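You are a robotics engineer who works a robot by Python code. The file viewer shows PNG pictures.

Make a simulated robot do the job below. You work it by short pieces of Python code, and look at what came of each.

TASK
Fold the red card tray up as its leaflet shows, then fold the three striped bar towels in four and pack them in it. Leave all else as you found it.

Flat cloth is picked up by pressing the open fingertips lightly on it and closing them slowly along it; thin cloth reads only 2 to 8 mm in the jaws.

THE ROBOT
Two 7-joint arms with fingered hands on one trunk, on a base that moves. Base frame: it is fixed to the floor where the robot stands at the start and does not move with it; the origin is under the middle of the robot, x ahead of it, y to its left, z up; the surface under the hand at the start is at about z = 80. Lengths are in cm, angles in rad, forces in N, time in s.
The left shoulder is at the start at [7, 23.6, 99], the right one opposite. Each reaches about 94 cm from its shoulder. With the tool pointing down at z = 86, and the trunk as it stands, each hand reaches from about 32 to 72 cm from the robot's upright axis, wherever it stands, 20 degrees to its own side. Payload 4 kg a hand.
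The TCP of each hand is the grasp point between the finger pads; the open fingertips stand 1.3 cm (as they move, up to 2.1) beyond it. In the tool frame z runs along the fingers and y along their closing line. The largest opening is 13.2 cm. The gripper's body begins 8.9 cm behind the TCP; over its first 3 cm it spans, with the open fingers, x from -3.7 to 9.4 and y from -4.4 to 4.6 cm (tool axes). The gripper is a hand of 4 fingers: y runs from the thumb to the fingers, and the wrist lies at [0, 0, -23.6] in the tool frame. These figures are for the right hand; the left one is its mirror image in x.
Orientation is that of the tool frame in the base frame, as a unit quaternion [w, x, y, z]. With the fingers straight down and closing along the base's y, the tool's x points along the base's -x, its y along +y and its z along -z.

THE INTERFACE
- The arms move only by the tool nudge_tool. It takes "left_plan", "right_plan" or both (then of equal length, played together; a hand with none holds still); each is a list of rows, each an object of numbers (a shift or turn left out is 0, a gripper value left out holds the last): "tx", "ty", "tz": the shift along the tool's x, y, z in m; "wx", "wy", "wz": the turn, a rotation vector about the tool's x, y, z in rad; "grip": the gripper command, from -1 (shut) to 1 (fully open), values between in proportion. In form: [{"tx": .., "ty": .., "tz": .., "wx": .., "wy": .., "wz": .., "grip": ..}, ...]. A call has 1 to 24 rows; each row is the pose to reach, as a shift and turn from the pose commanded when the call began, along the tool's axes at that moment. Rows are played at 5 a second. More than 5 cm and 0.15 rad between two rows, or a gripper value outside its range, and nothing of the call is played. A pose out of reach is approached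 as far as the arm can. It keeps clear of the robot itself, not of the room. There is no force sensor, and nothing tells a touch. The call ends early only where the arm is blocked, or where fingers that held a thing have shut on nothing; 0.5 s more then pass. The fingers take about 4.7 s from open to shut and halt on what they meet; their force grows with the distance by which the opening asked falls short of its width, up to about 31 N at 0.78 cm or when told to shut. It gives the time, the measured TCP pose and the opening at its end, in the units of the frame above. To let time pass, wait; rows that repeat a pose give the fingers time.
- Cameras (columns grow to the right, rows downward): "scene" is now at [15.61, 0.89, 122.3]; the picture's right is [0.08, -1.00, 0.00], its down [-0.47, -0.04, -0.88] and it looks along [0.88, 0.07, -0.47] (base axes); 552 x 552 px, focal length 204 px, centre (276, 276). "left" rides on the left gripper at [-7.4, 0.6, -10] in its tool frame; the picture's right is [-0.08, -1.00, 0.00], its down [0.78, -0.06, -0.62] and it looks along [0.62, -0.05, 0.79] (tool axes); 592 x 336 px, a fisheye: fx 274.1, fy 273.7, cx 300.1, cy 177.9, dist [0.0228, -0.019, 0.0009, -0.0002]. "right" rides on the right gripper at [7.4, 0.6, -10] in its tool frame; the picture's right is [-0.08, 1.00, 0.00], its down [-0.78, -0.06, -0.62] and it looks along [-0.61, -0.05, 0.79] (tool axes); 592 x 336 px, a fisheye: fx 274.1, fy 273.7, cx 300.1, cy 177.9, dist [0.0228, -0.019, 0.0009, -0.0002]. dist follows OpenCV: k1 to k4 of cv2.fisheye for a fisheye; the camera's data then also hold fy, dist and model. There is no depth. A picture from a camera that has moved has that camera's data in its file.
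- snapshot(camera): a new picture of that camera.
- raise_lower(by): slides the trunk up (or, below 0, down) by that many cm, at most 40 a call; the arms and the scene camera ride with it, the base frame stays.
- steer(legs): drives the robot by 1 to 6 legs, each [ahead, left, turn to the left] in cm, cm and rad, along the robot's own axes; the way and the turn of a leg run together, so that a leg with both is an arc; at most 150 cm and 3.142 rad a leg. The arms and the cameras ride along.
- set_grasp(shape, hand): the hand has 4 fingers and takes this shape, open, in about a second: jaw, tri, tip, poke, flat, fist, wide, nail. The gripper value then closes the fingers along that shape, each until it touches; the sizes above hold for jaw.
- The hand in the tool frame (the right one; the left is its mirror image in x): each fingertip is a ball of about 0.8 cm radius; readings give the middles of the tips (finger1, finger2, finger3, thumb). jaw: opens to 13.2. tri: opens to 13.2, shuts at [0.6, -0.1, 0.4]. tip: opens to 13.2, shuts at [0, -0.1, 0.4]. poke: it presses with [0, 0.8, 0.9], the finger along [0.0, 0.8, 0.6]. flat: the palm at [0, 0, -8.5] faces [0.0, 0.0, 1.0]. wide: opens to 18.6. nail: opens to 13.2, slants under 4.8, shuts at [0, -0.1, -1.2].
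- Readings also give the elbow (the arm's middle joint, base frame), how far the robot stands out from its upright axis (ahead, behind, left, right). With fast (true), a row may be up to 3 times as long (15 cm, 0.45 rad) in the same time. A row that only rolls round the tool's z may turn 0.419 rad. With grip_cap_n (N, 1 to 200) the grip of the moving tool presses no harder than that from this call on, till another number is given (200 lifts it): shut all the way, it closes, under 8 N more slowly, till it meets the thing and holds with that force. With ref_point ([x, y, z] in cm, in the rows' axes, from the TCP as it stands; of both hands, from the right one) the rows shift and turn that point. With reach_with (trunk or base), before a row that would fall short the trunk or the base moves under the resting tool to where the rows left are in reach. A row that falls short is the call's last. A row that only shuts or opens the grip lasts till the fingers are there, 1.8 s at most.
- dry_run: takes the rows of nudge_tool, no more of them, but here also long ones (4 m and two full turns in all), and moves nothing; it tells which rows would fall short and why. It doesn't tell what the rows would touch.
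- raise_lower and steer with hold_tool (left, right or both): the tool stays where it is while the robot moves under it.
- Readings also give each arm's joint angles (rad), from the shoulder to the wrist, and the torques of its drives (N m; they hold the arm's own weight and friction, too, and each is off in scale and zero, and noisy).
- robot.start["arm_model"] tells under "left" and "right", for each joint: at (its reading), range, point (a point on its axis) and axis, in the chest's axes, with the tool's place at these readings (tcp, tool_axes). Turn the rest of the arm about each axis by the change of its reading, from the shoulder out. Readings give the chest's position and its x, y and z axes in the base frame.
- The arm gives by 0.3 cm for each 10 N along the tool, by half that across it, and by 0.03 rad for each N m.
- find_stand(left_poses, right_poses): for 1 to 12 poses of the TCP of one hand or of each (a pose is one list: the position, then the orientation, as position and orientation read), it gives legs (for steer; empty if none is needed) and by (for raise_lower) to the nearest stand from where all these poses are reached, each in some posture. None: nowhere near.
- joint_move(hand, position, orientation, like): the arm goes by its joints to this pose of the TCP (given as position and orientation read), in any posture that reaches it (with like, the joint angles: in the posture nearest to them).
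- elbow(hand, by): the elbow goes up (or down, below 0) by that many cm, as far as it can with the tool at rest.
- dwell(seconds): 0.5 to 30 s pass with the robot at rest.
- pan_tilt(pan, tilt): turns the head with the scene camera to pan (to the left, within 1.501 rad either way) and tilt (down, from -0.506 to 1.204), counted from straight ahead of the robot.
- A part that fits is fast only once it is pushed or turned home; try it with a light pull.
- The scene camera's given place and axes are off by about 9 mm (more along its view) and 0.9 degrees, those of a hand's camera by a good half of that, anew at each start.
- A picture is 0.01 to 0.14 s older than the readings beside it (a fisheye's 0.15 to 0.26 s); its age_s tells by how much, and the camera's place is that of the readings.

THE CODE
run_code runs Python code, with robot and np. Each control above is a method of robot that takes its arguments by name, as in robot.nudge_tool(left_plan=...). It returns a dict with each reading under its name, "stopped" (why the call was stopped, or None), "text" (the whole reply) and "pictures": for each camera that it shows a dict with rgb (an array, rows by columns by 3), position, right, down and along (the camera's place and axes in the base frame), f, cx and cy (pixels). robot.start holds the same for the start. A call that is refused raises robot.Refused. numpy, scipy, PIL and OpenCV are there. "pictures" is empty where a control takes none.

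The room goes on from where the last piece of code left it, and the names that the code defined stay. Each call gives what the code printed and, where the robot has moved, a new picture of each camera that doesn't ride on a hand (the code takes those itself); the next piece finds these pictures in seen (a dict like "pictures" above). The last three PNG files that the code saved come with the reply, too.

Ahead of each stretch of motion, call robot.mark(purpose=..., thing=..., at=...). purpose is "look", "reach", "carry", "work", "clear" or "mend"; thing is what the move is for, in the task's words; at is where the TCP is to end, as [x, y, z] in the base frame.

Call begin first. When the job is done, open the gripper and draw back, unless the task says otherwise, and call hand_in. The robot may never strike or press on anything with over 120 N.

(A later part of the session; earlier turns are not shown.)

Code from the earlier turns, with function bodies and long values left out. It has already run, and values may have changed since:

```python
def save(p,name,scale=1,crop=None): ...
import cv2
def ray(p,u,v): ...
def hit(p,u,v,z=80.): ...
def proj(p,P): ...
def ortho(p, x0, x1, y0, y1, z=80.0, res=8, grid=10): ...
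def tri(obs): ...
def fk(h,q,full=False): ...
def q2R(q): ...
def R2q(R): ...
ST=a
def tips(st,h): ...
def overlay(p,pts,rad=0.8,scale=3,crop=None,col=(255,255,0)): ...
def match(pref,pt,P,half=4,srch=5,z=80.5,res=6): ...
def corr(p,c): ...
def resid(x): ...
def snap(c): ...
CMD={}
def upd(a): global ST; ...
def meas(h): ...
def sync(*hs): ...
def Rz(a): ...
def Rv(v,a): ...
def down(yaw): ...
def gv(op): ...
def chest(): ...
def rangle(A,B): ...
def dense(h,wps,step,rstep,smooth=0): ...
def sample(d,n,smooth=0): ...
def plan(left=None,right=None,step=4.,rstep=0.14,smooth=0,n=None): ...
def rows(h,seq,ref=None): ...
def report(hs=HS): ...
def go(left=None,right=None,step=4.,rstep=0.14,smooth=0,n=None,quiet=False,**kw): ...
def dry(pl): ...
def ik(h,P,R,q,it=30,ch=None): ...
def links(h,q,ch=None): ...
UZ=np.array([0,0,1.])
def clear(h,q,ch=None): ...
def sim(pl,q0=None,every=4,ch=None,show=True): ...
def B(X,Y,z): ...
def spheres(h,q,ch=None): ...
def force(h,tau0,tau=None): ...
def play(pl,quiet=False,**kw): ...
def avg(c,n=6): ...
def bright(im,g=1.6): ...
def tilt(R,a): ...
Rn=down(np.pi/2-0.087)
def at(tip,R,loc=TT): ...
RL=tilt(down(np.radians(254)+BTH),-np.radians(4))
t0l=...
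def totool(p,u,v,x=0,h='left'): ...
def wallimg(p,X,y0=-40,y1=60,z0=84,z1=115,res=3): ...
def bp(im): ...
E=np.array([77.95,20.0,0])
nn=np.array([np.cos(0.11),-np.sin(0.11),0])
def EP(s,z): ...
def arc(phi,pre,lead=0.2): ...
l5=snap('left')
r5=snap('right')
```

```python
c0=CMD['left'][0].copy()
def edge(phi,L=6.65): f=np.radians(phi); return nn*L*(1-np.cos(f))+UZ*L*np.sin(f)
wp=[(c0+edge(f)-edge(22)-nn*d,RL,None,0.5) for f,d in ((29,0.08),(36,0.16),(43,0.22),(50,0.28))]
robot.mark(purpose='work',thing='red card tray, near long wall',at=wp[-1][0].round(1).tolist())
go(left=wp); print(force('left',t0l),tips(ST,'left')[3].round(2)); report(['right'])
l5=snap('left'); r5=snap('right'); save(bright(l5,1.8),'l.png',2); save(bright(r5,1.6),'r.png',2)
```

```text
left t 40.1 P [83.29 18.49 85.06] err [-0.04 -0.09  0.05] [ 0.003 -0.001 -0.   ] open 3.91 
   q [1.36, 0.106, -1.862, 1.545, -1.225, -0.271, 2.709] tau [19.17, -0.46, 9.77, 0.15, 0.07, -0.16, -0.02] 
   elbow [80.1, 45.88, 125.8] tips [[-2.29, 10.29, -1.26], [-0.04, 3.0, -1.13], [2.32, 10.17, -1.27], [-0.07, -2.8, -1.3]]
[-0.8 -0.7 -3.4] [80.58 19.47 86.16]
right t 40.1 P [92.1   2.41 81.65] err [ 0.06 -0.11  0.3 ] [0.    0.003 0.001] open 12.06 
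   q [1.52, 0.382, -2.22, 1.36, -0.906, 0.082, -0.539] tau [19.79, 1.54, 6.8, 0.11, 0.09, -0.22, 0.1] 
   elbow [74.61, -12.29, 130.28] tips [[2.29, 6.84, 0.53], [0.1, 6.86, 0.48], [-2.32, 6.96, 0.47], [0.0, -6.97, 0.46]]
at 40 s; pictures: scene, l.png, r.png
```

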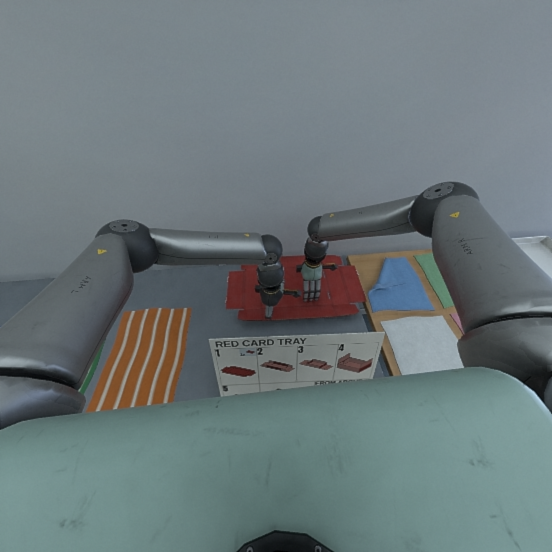

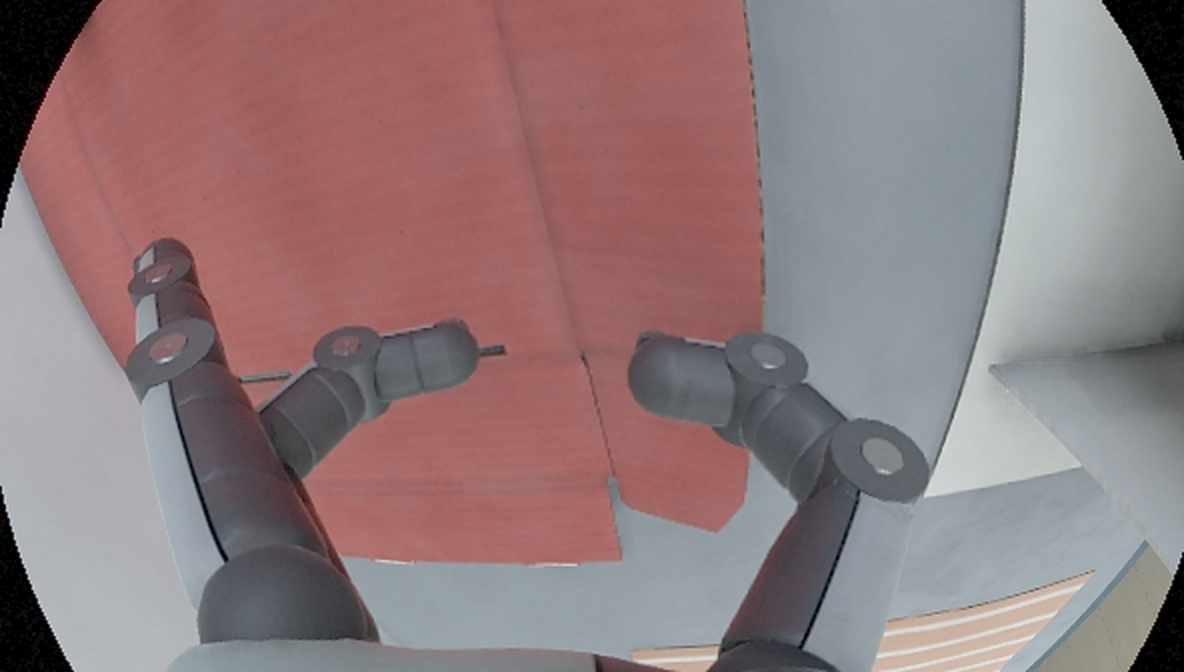

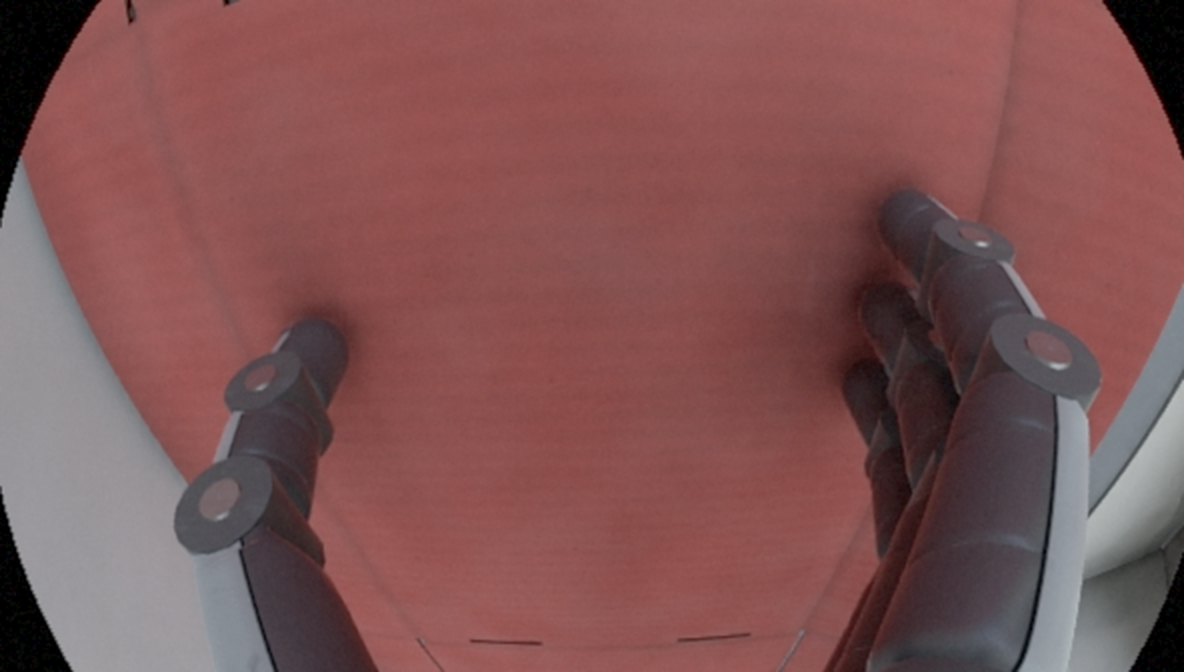

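```python
DIM=dict(HW=9.8,HL=14.25,WH=6.65,EL=9.2,OH=6.8,SW=0.8,IH=6.55)
BX=dict(x=92.9,y=7.6,th=-0.125,z=80.1,near=22,far=0,nl=0,nr=0,fl=0,fr=0,L=[0,0,0],R=[0,0,0])
def model(b=None):
    b=b or BX; d=DIM; HW,HL,WH,EL=d['HW'],d['HL'],d['WH'],d['EL']; polys={}
    polys['base']=np.array([[HW,HL,0],[HW,-HL,0],[-HW,-HL,0],[-HW,HL,0.]])
    for nm,sx in (('near',-1),('far',1)):
        f=np.radians(b[nm]); u=np.array([sx*np.cos(f),0,np.sin(f)]); n=np.array([-sx*np.sin(f),0,np.cos(f)]); o=np.array([sx*HW,0,0.]); Y=np.array([0,1.,0])
        polys[nm]=np.array([o+Y*HL,o+Y*HL+u*WH,o-Y*HL+u*WH,o-Y*HL])
        for e,sy in (('l',1),('r',-1)):
            g=np.radians(b[nm[0]+e]); v=sy*Y*np.cos(g)+n*np.sin(g); oo=o+sy*Y*HL
            polys[nm[0]+e]=np.array([oo+v*s+u*h for s,h in ((0,.15),(EL-.4,.2),(EL,.6),(EL,4.8),(EL-2,5.95),(0,WH-.2))])
    for nm,sy in (('L',1),('R',-1)):
        o=np.array([0,sy*HL,0.]); f=0; X=np.array([1.,0,0])
        for k,(ln,w0,w1) in enumerate(((d['OH'],HW-.05,HW-.05),(d['SW'],HW-.5,HW-.5),(d['IH'],HW-.5,HW-.65))):
            f+=np.radians(b[nm][k]); u=np.array([0,sy*np.cos(f),np.sin(f)])
            polys[nm+str(k)]=np.array([o+X*w0,o+X*w1+u*ln,o-X*w1+u*ln,o-X*w0]); o=o+u*ln
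        for sx in (1,-1):
            polys[nm+'t%d'%sx]=np.array([o+X*sx*3.8,o+X*sx*3.8+u*.3,o+X*sx*6.6+u*.3,o+X*sx*6.6])
            polys[nm+'s%d'%sx]=np.array([[sx*3.4,sy*(HL-.35),0],[sx*3.4,sy*(HL-.85),0],[sx*7,sy*(HL-.85),0],[sx*7,sy*(HL-.35),0]])
    Rm=Rz(b['th']); o=np.array([b['x'],b['y'],b['z']])
    return {k:v@Rm.T+o for k,v in polys.items()}
def draw(p,b=None,scale=2,crop=None,g=1.6,only=None,pts=()):
    im=cv2.resize(bright(p,g),None,fx=scale,fy=scale,interpolation=cv2.INTER_CUBIC)
    for k,v in model(b).items():
        if only and not any(k.startswith(o) for o in only): continue
        col=(0,255,255) if k in('near','far') else (0,255,0) if k in('nl','nr','fl','fr') else (255,255,0)
        L=np.concatenate([np.linspace(v[i],v[(i+1)%len(v)],12) for i in range(len(v))])
        uv=((proj(p,L)+.5)*scale-.5)
        cv2.polylines(im,[np.round(uv*8).astype(np.int32)],True,col,1,cv2.LINE_AA,3)
    for P in pts:
        uv=(proj(p,P)+.5)*scale; cv2.circle(im,(int(uv[0]),int(uv[1])),max(2,int(.8/np.linalg.norm(P-p['position'])*p['f']*scale)),(255,0,255),1)
    if crop: im=im[crop[1]*scale:crop[3]*scale,crop[0]*scale:crop[2]*scale]
    return im
p5=snap('scene')
save(draw(l5),'l.png'); save(draw(r5),'r.png'); save(draw(p5,scale=7,crop=(215,235,385,340)),'a.png')
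```

```text
at 40 s; pictures: l.png, r.png, a.png
```

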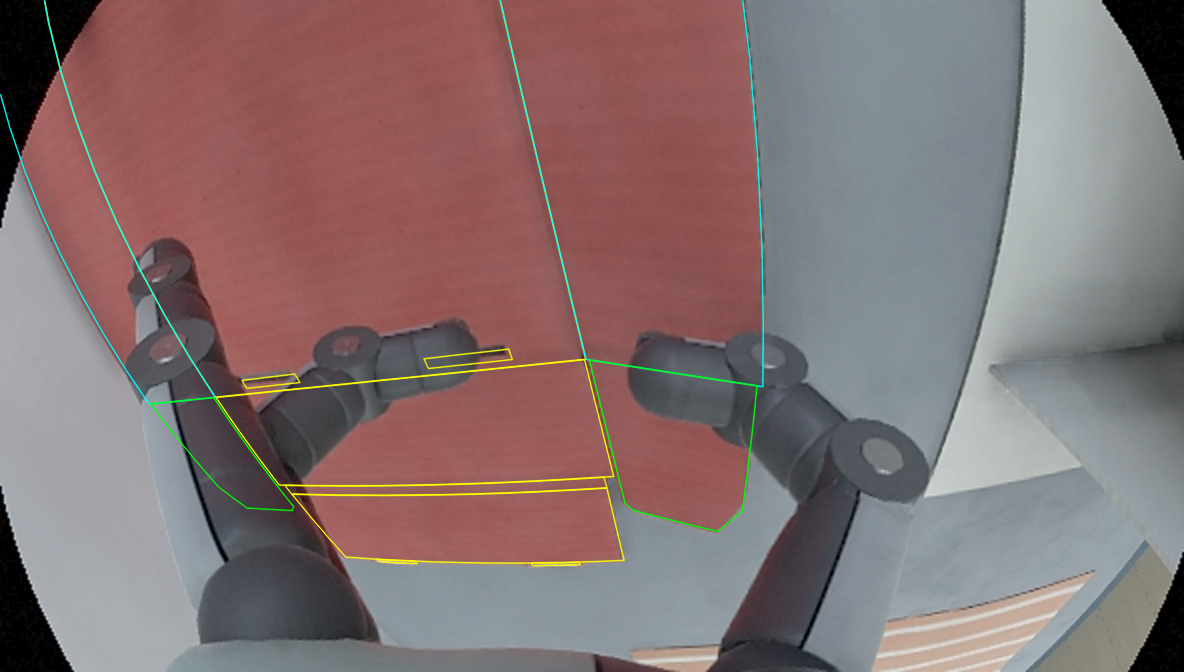

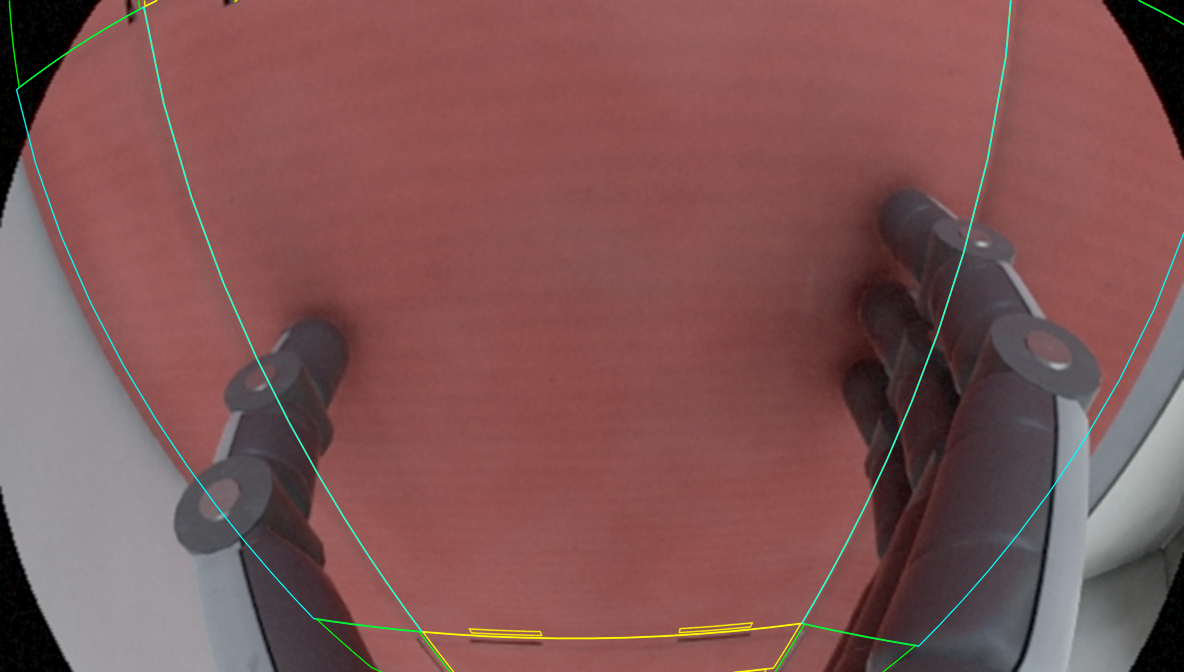

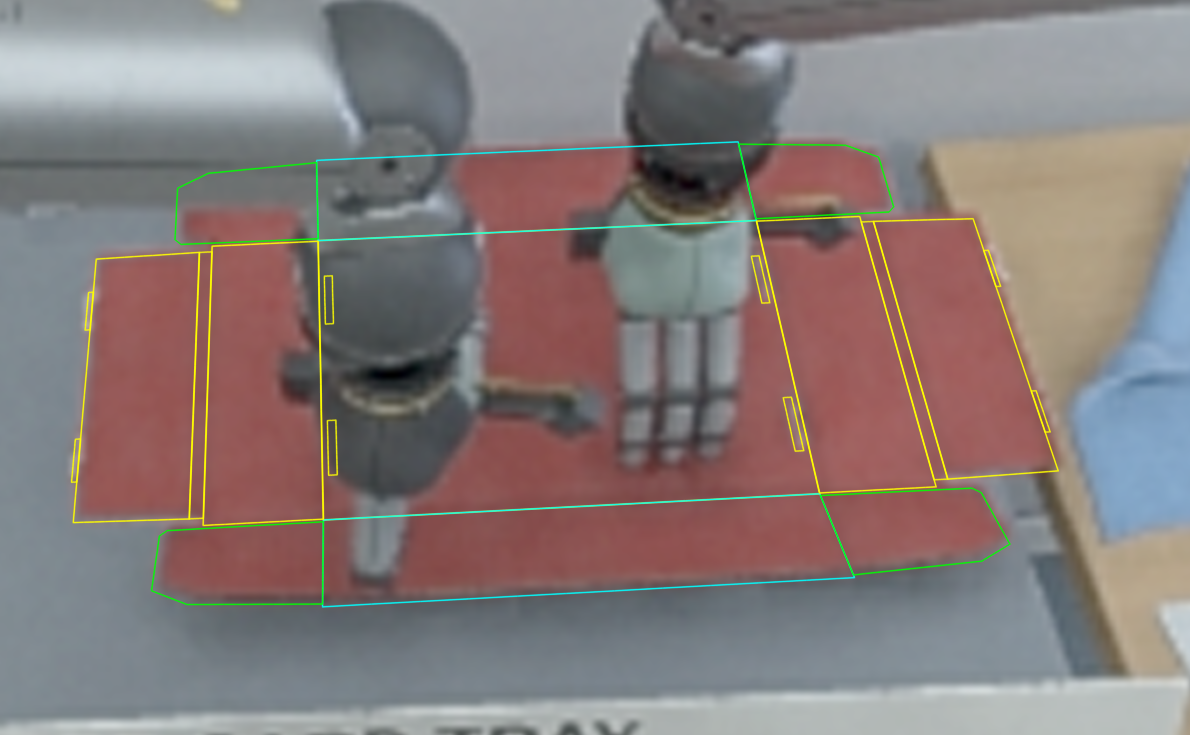

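```python
def ballsz(phi,rho,off=0.98):
    f=np.radians(phi); return 6.65-rho*np.cos(f)-off*np.sin(f), 80.0+rho*np.sin(f)-off*np.cos(f)
TT2=np.array([0,-2.95,-1.25])
def EP(s,z): return at(E+nn*s+[0,0,z],RL,TT2)
wp=[(EP(-0.9,84.6),RL,None,1.5),(EP(-0.9,81.5),RL,None,1.2),(EP(0.6,81.3),RL,None,0.9)]
wp+=[(EP(*ballsz(f,rho)),RL,None,0.8) for f,rho in ((27,5.7),(38,5.6),(50,5.5),(62,5.4),(74,5.3),(86,5.3),(97,5.3))]
pl=plan(left=wp); sim(pl,show=False)
robot.mark(purpose='work',thing='red card tray, near long wall',at=wp[-1][0].round(1).tolist())
play(pl); print(tips(ST,'left')[3].round(2)); report(['right'])
l5=snap('left'); r5=snap('right'); BX['near']=95
save(draw(l5),'l.png'); save(draw(r5),'r.png')
```

```text
rows 16 min leaflet/wall/table {'left': [8.8, 19.0, 7.5]} arm-arm 4.5 ikerr 0.000
left t 43.8 P [86.83 18.17 84.33] err [-0.23 -0.04 -0.01] [ 0.006 -0.002 -0.   ] open 4.21 
   q [1.354, 0.08, -1.859, 1.396, -1.199, -0.227, 2.592] tau [23.67, -0.07, 11.46, -1.32, 0.94, -1.36, -0.08] 
   elbow [79.98, 45.0, 125.5] tips [[-2.29, 10.29, -1.26], [-0.04, 3.0, -1.13], [2.32, 10.17, -1.27], [0.06, -3.21, -1.24]]
[83.79 19.41 85.34]
right t 43.8 P [92.1   2.41 81.68] err [ 0.06 -0.11  0.33] [0.    0.006 0.001] open 12.06 
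   q [1.52, 0.382, -2.22, 1.358, -0.906, 0.087, -0.541] tau [19.21, 1.48, 7.19, 0.53, 0.01, -0.11, 0.05] 
   elbow [74.61, -12.29, 130.28] tips [[2.33, 6.76, 0.64], [0.01, 6.79, 0.57], [-2.27, 6.75, 0.52], [0.0, -6.97, 0.46]]
at 44 s; pictures: scene, l.png, r.png
```

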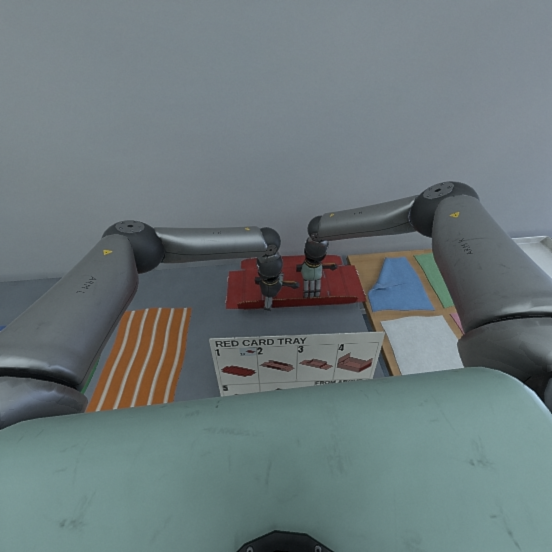

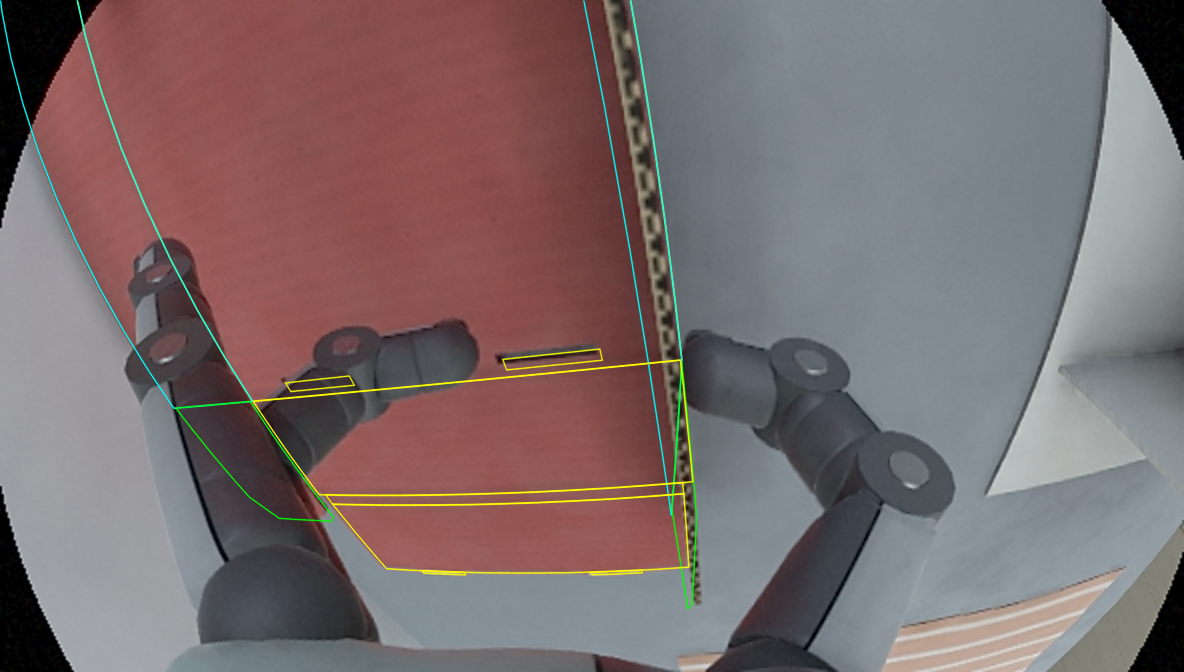

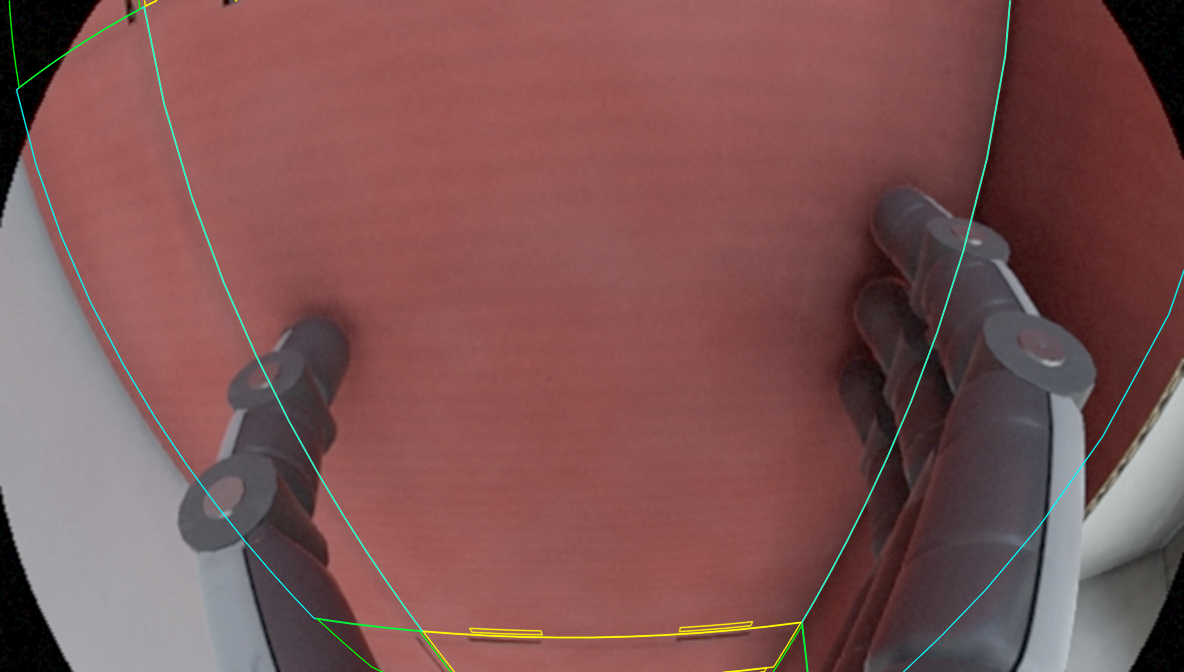

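```python
robot.mark(purpose='work',thing='red card tray, near long wall',at=EP(*ballsz(106,5.3)).round(1).tolist())
go(left=[(EP(*ballsz(106,5.3)),RL,None,0.4)]); print(tips(ST,'left')[3].round(2))
la=snap('left'); BX['near']=100; save(draw(la,only=['near','nl','base']),'a.png')
go(left=[(EP(*ballsz(78,5.3)),RL,None,0.9)]); print(tips(ST,'left')[3].round(2))
l5=snap('left'); r5=snap('right'); BX['near']=90
save(draw(l5,only=['near','nl','base']),'l.png')
```

```text
left t 44.9 P [87.61 18.1  84.37] err [-0.29 -0.01  0.05] [ 0.004 -0.    -0.   ] open 4.18 
   q [1.356, 0.073, -1.857, 1.361, -1.196, -0.209, 2.566] tau [23.47, -0.05, 10.42, -1.8, 0.84, -1.61, -0.1] 
   elbow [80.01, 44.7, 125.6] tips [[-2.29, 10.29, -1.26], [-0.04, 3.0, -1.13], [2.32, 10.17, -1.27], [0.06, -3.21, -1.24]]
[84.57 19.34 85.39]
left t 46.0 P [85.27 18.39 84.05] err [-0.07 -0.01  0.11] [ 0.004 -0.003 -0.   ] open 4.15 
   q [1.351, 0.093, -1.871, 1.456, -1.196, -0.25, 2.637] tau [19.74, -0.6, 9.73, -0.92, 0.33, -0.52, -0.07] 
   elbow [80.01, 45.4, 125.41] tips [[-2.29, 10.29, -1.26], [-0.04, 3.0, -1.13], [2.32, 10.17, -1.27], [0.0, -2.92, -1.24]]
[82.47 19.47 85.08]
at 46 s; pictures: scene, a.png, l.png
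```

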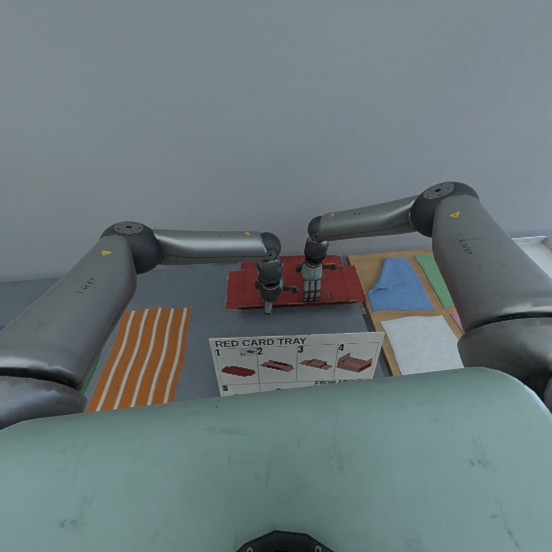

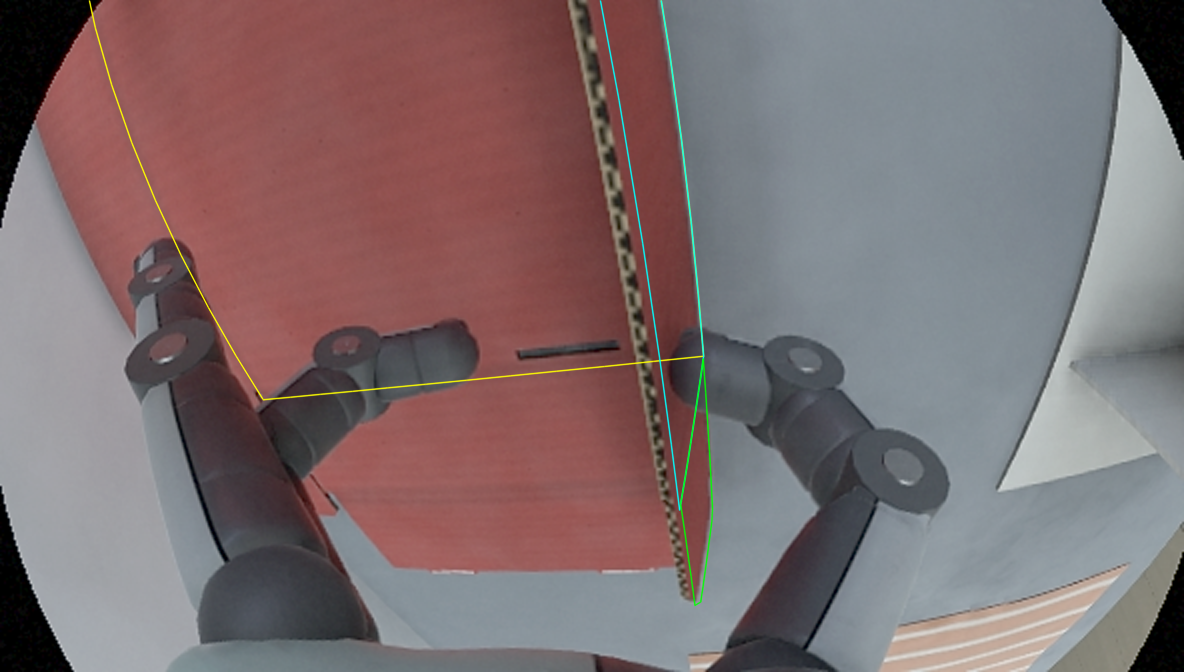

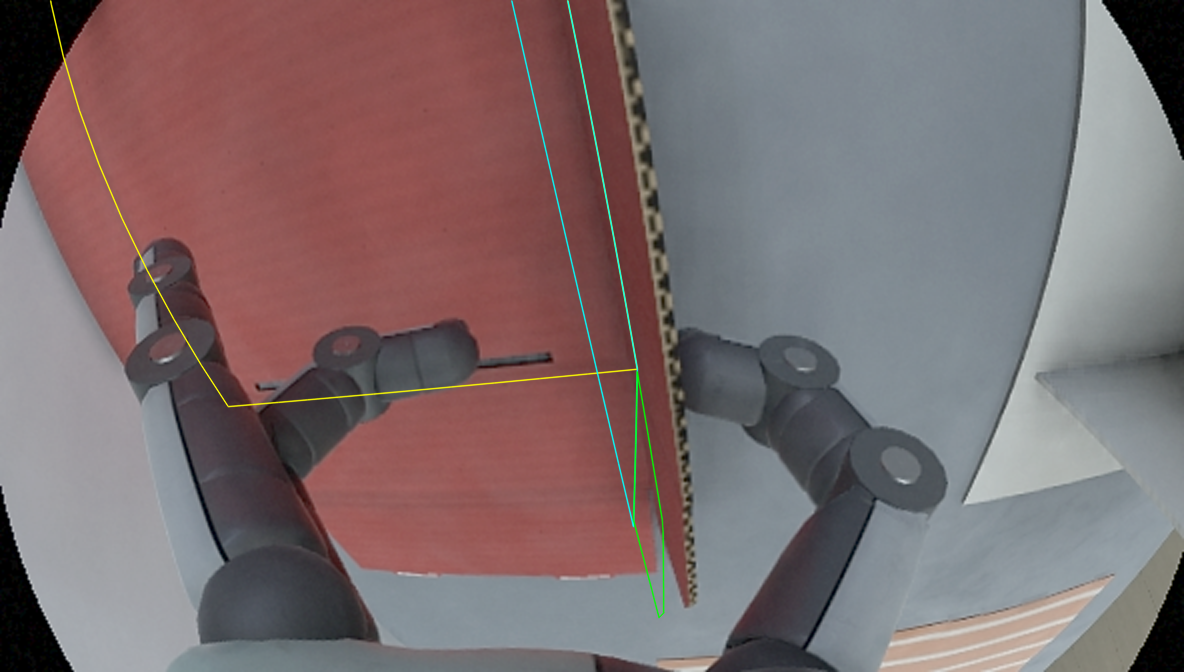

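```python
wp=[(EP(*ballsz(f,5.3)),RL,None,0.7) for f in (90,102,112,121,129)]
robot.mark(purpose='work',thing='red card tray, near long wall',at=wp[-1][0].round(1).tolist())
pl=plan(left=wp,right=[(None,None,gv(7.5))]); sim(pl,show=False)
play(pl); print(tips(ST,'left')[3].round(2))
la=snap('left'); BX['near']=125; save(draw(la,only=['near','nl','base']),'a.png'); ra=snap('right'); save(draw(ra),'r.png')
```

```text
rows 9 min leaflet/wall/table {'left': [14.8, 16.5, 10.9], 'right': [18.5, 12.5, 8.5]} arm-arm 2.6 ikerr 0.000
left t 49.0 P [89.29 17.91 83.97] err [-0.65  0.02  0.28] [0.005 0.013 0.003] open 4.67 
   q [1.353, 0.047, -1.864, 1.264, -1.183, -0.166, 2.505] tau [24.35, 1.25, 9.28, -3.79, 2.63, -3.49, -0.19] 
   elbow [79.8, 43.8, 125.49] tips [[-2.29, 10.29, -1.26], [-0.04, 3.0, -1.13], [2.32, 10.17, -1.27], [-0.02, -3.61, -1.19]]
right t 49.0 P [92.36  2.44 81.81] err [ 0.32 -0.08  0.46] [ 0.005  0.007 -0.005] open 7.44 
   q [1.52, 0.377, -2.218, 1.34, -0.908, 0.099, -0.543] tau [16.08, 1.04, 5.27, 2.64, -1.21, 1.01, -0.05] 
   elbow [74.7, -12.09, 130.29] tips [[2.35, 4.73, 0.51], [0.04, 4.66, 0.5], [-2.27, 4.25, 0.47], [-0.04, -4.71, 0.29]]
[85.86 19.21 84.96]
at 49 s; pictures: scene, a.png, r.png
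```

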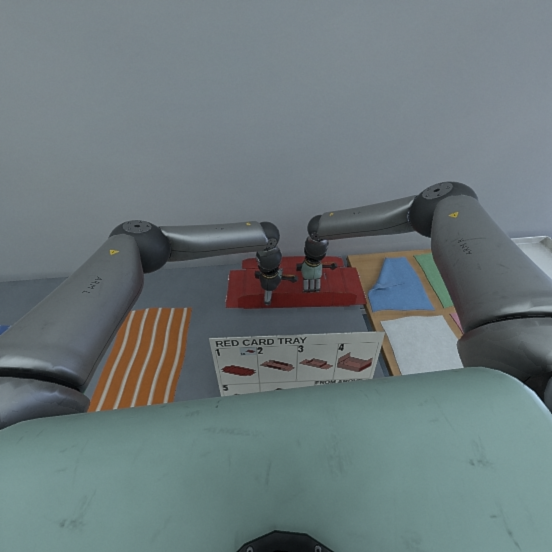

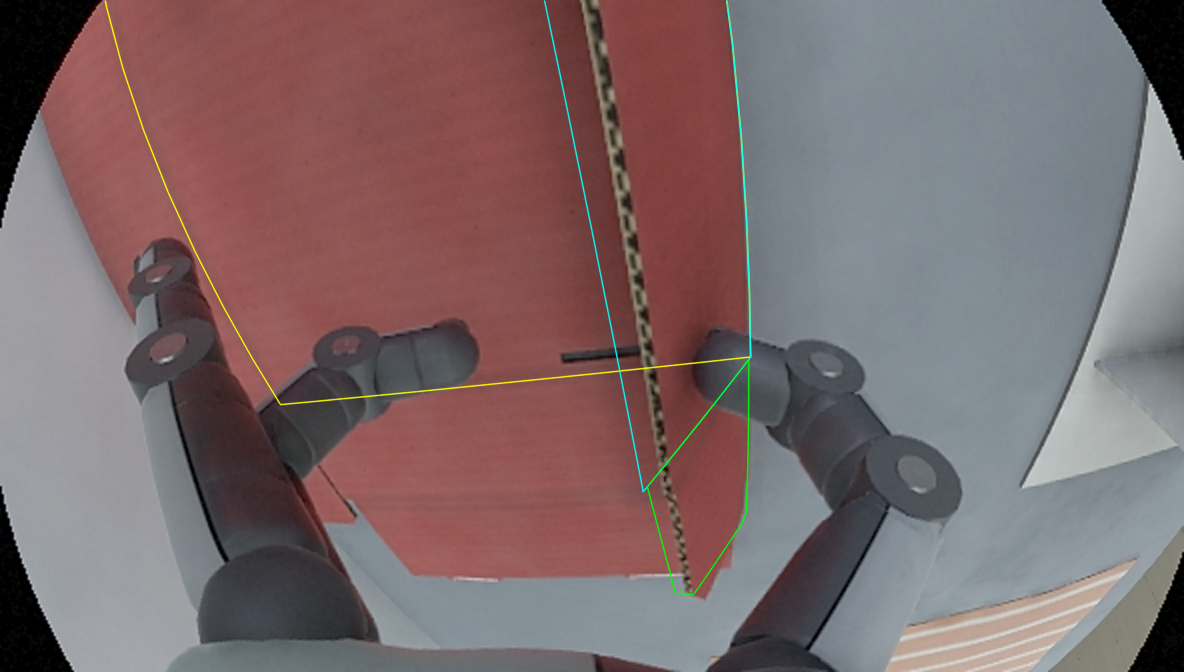

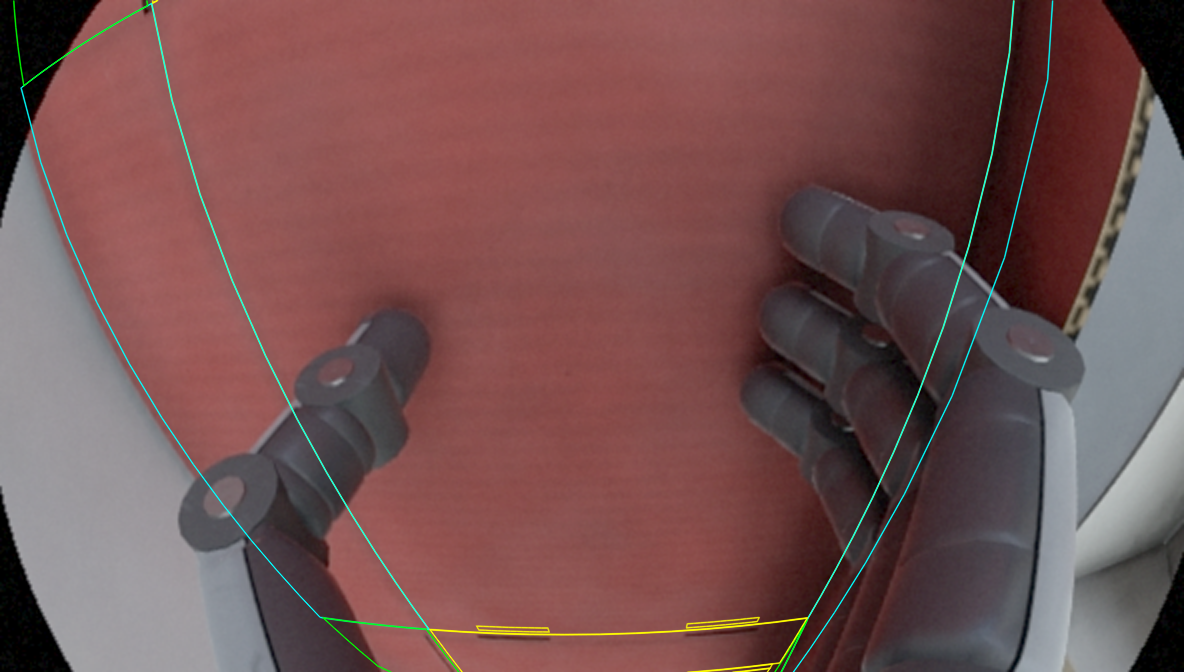

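```python
robot.mark(purpose='work',thing='red card tray, near long wall',at=EP(*ballsz(131,5.3)).round(1).tolist())
go(right=[(CMD['right'][0]+nn*3+[0,0,0.05],Rn,None,0.7)],left=[(EP(*ballsz(129,5.3)),RL,None,0.02),(EP(*ballsz(131,5.3)),RL,None,0.1)]); print(tips(ST,'left')[3].round(2))
la=snap('left'); BX['near']=125; save(draw(la,only=['near','nl','base']),'a.png')
go(left=[(EP(*ballsz(f,5.3)),RL,None,0.9) for f in (115,100,88,78)]); print(tips(ST,'left')[3].round(2))
l5=snap('left'); r5=snap('right'); BX['near']=90
save(draw(l5,only=['near','nl','base']),'l.png'); save(draw(r5),'r.png')
```

```text
left t 50.6 P [89.9  17.78 83.75] err [-0.2  -0.09  0.15] [-0.003 -0.     0.001] open 3.9 
   q [1.351, 0.047, -1.868, 1.253, -1.166, -0.173, 2.492] tau [21.03, -0.48, 8.14, -1.41, 0.33, -0.71, -0.1] 
   elbow [79.81, 43.81, 125.41] tips [[-2.29, 10.29, -1.26], [-0.04, 3.0, -1.13], [2.32, 10.17, -1.27], [-0.01, -2.33, -1.42]]
right t 50.6 P [94.83  2.06 81.77] err [-0.19 -0.13  0.37] [0.003 0.008 0.001] open 5.5 
   q [1.506, 0.326, -2.224, 1.215, -0.913, 0.168, -0.6] tau [21.6, 0.98, 6.88, -1.3, 0.41, -0.74, 0.12] 
   elbow [75.21, -10.5, 129.8] tips [[2.22, 3.7, 0.5], [-0.02, 3.88, 0.53], [-2.33, 4.17, 0.45], [0.0, -3.09, 0.22]]
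[87.64 18.65 85.  ]
left t 53.2 P [85.29 18.41 83.97] err [-0.05  0.01  0.03] [-0.003 -0.003  0.001] open 4.19 
   q [1.346, 0.099, -1.868, 1.459, -1.192, -0.255, 2.632] tau [19.88, -0.58, 9.9, -0.04, 0.14, -0.26, -0.04] 
   elbow [79.88, 45.61, 125.3] tips [[-2.29, 10.29, -1.26], [-0.04, 3.0, -1.13], [2.32, 10.17, -1.27], [0.0, -3.1, -1.02]]
[82.34 19.56 84.76]
at 53 s; pictures: scene, a.png, l.png, r.png
```

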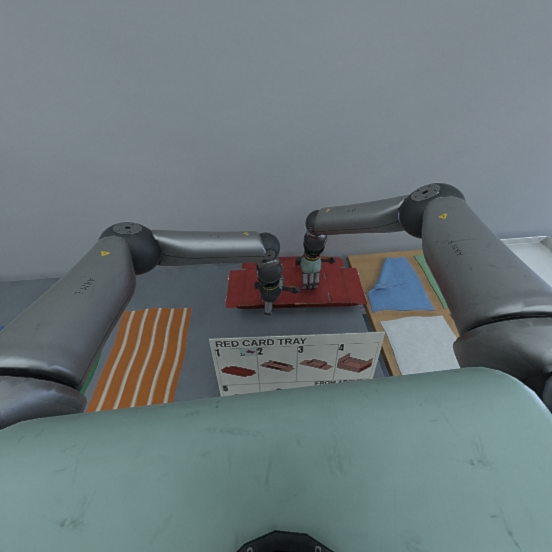

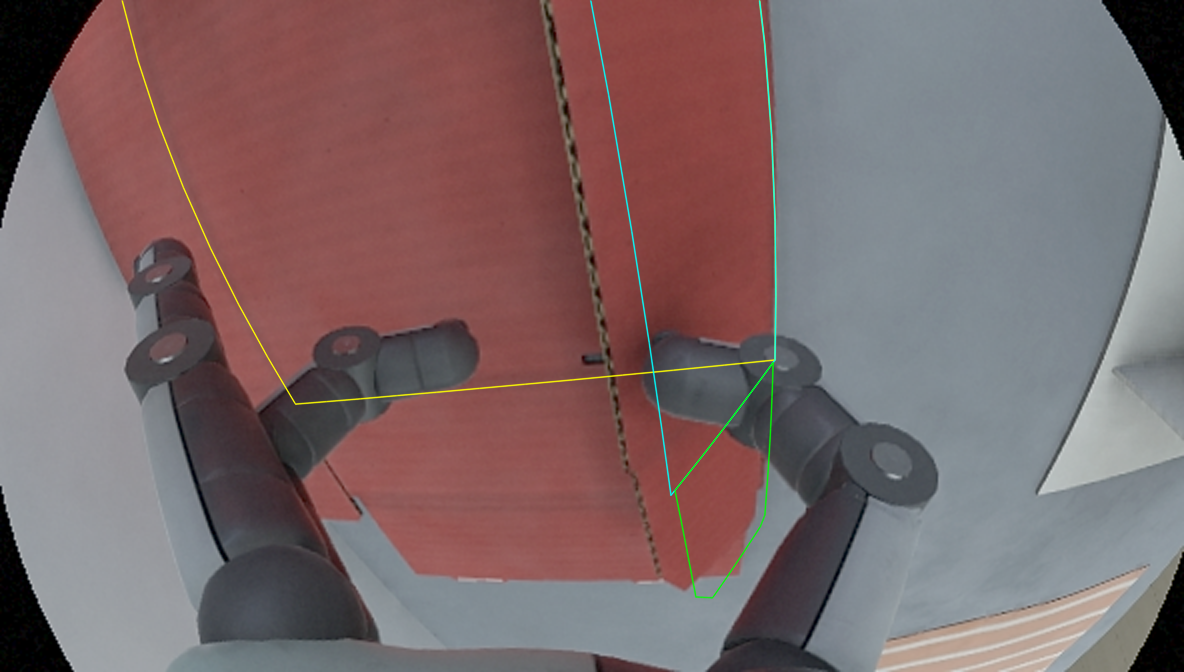

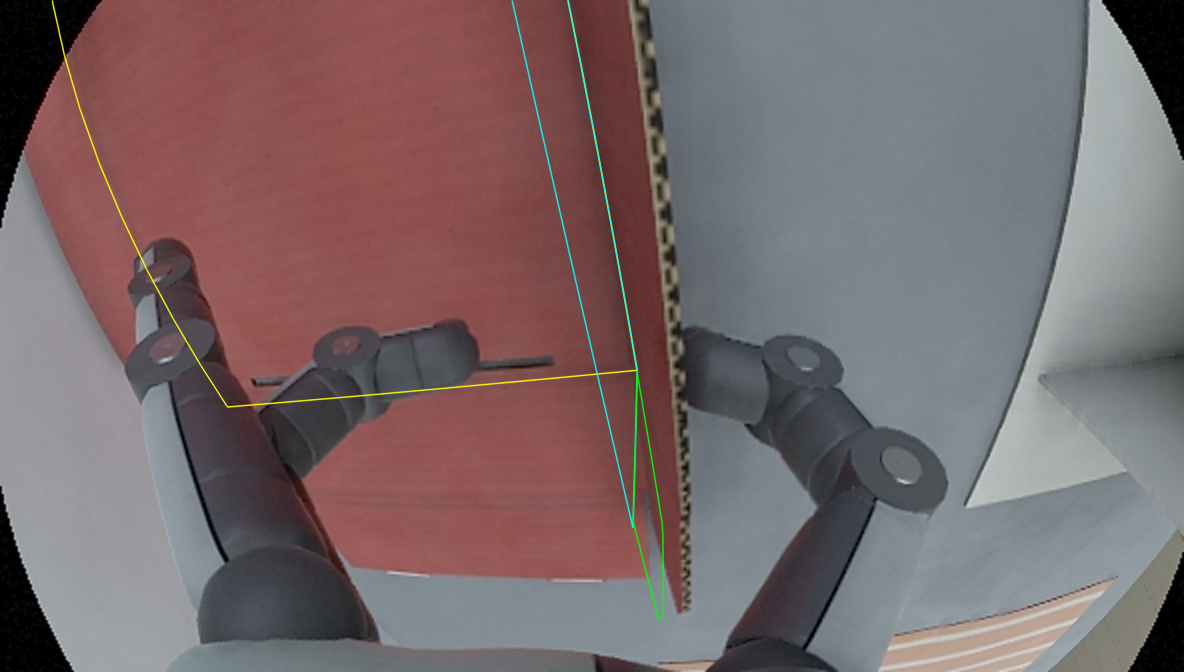

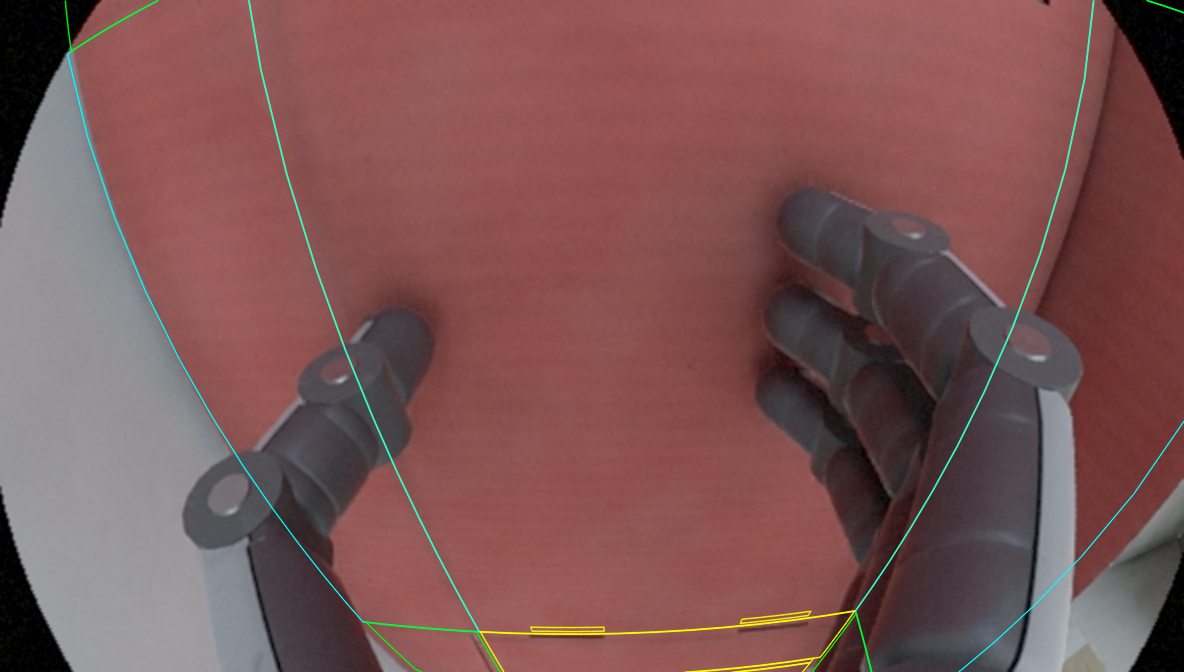

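```python
robot.mark(purpose='clear',thing='red card tray, near long wall',at=EP(1.2,86.5).round(1).tolist())
go(left=[(EP(2.2,85.2),RL,None,1.0),(EP(1.4,86.8),RL,None,1.0)]); print(tips(ST,'left')[3].round(2))
l5=snap('left'); r5=snap('right'); p5=snap('scene'); BX['near']=74
save(draw(l5),'l.png'); save(draw(r5),'r.png'); save(draw(p5,scale=7,crop=(215,235,385,340)),'a.png')
```

```text
left t 54.8 P [82.08 18.73 85.79] err [-0.09 -0.02  0.03] [-0.003 -0.003  0.001] open 4.22 
   q [1.354, 0.127, -1.838, 1.606, -1.251, -0.295, 2.747] tau [18.37, -1.27, 9.64, -0.2, 0.17, 0.0, -0.09] 
   elbow [80.1, 46.62, 125.6] tips [[-2.29, 10.29, -1.26], [-0.04, 3.0, -1.13], [2.32, 10.17, -1.27], [-0.14, -3.08, -1.28]]
[79.08 19.75 86.84]
at 55 s; pictures: scene, l.png, r.png, a.png
```

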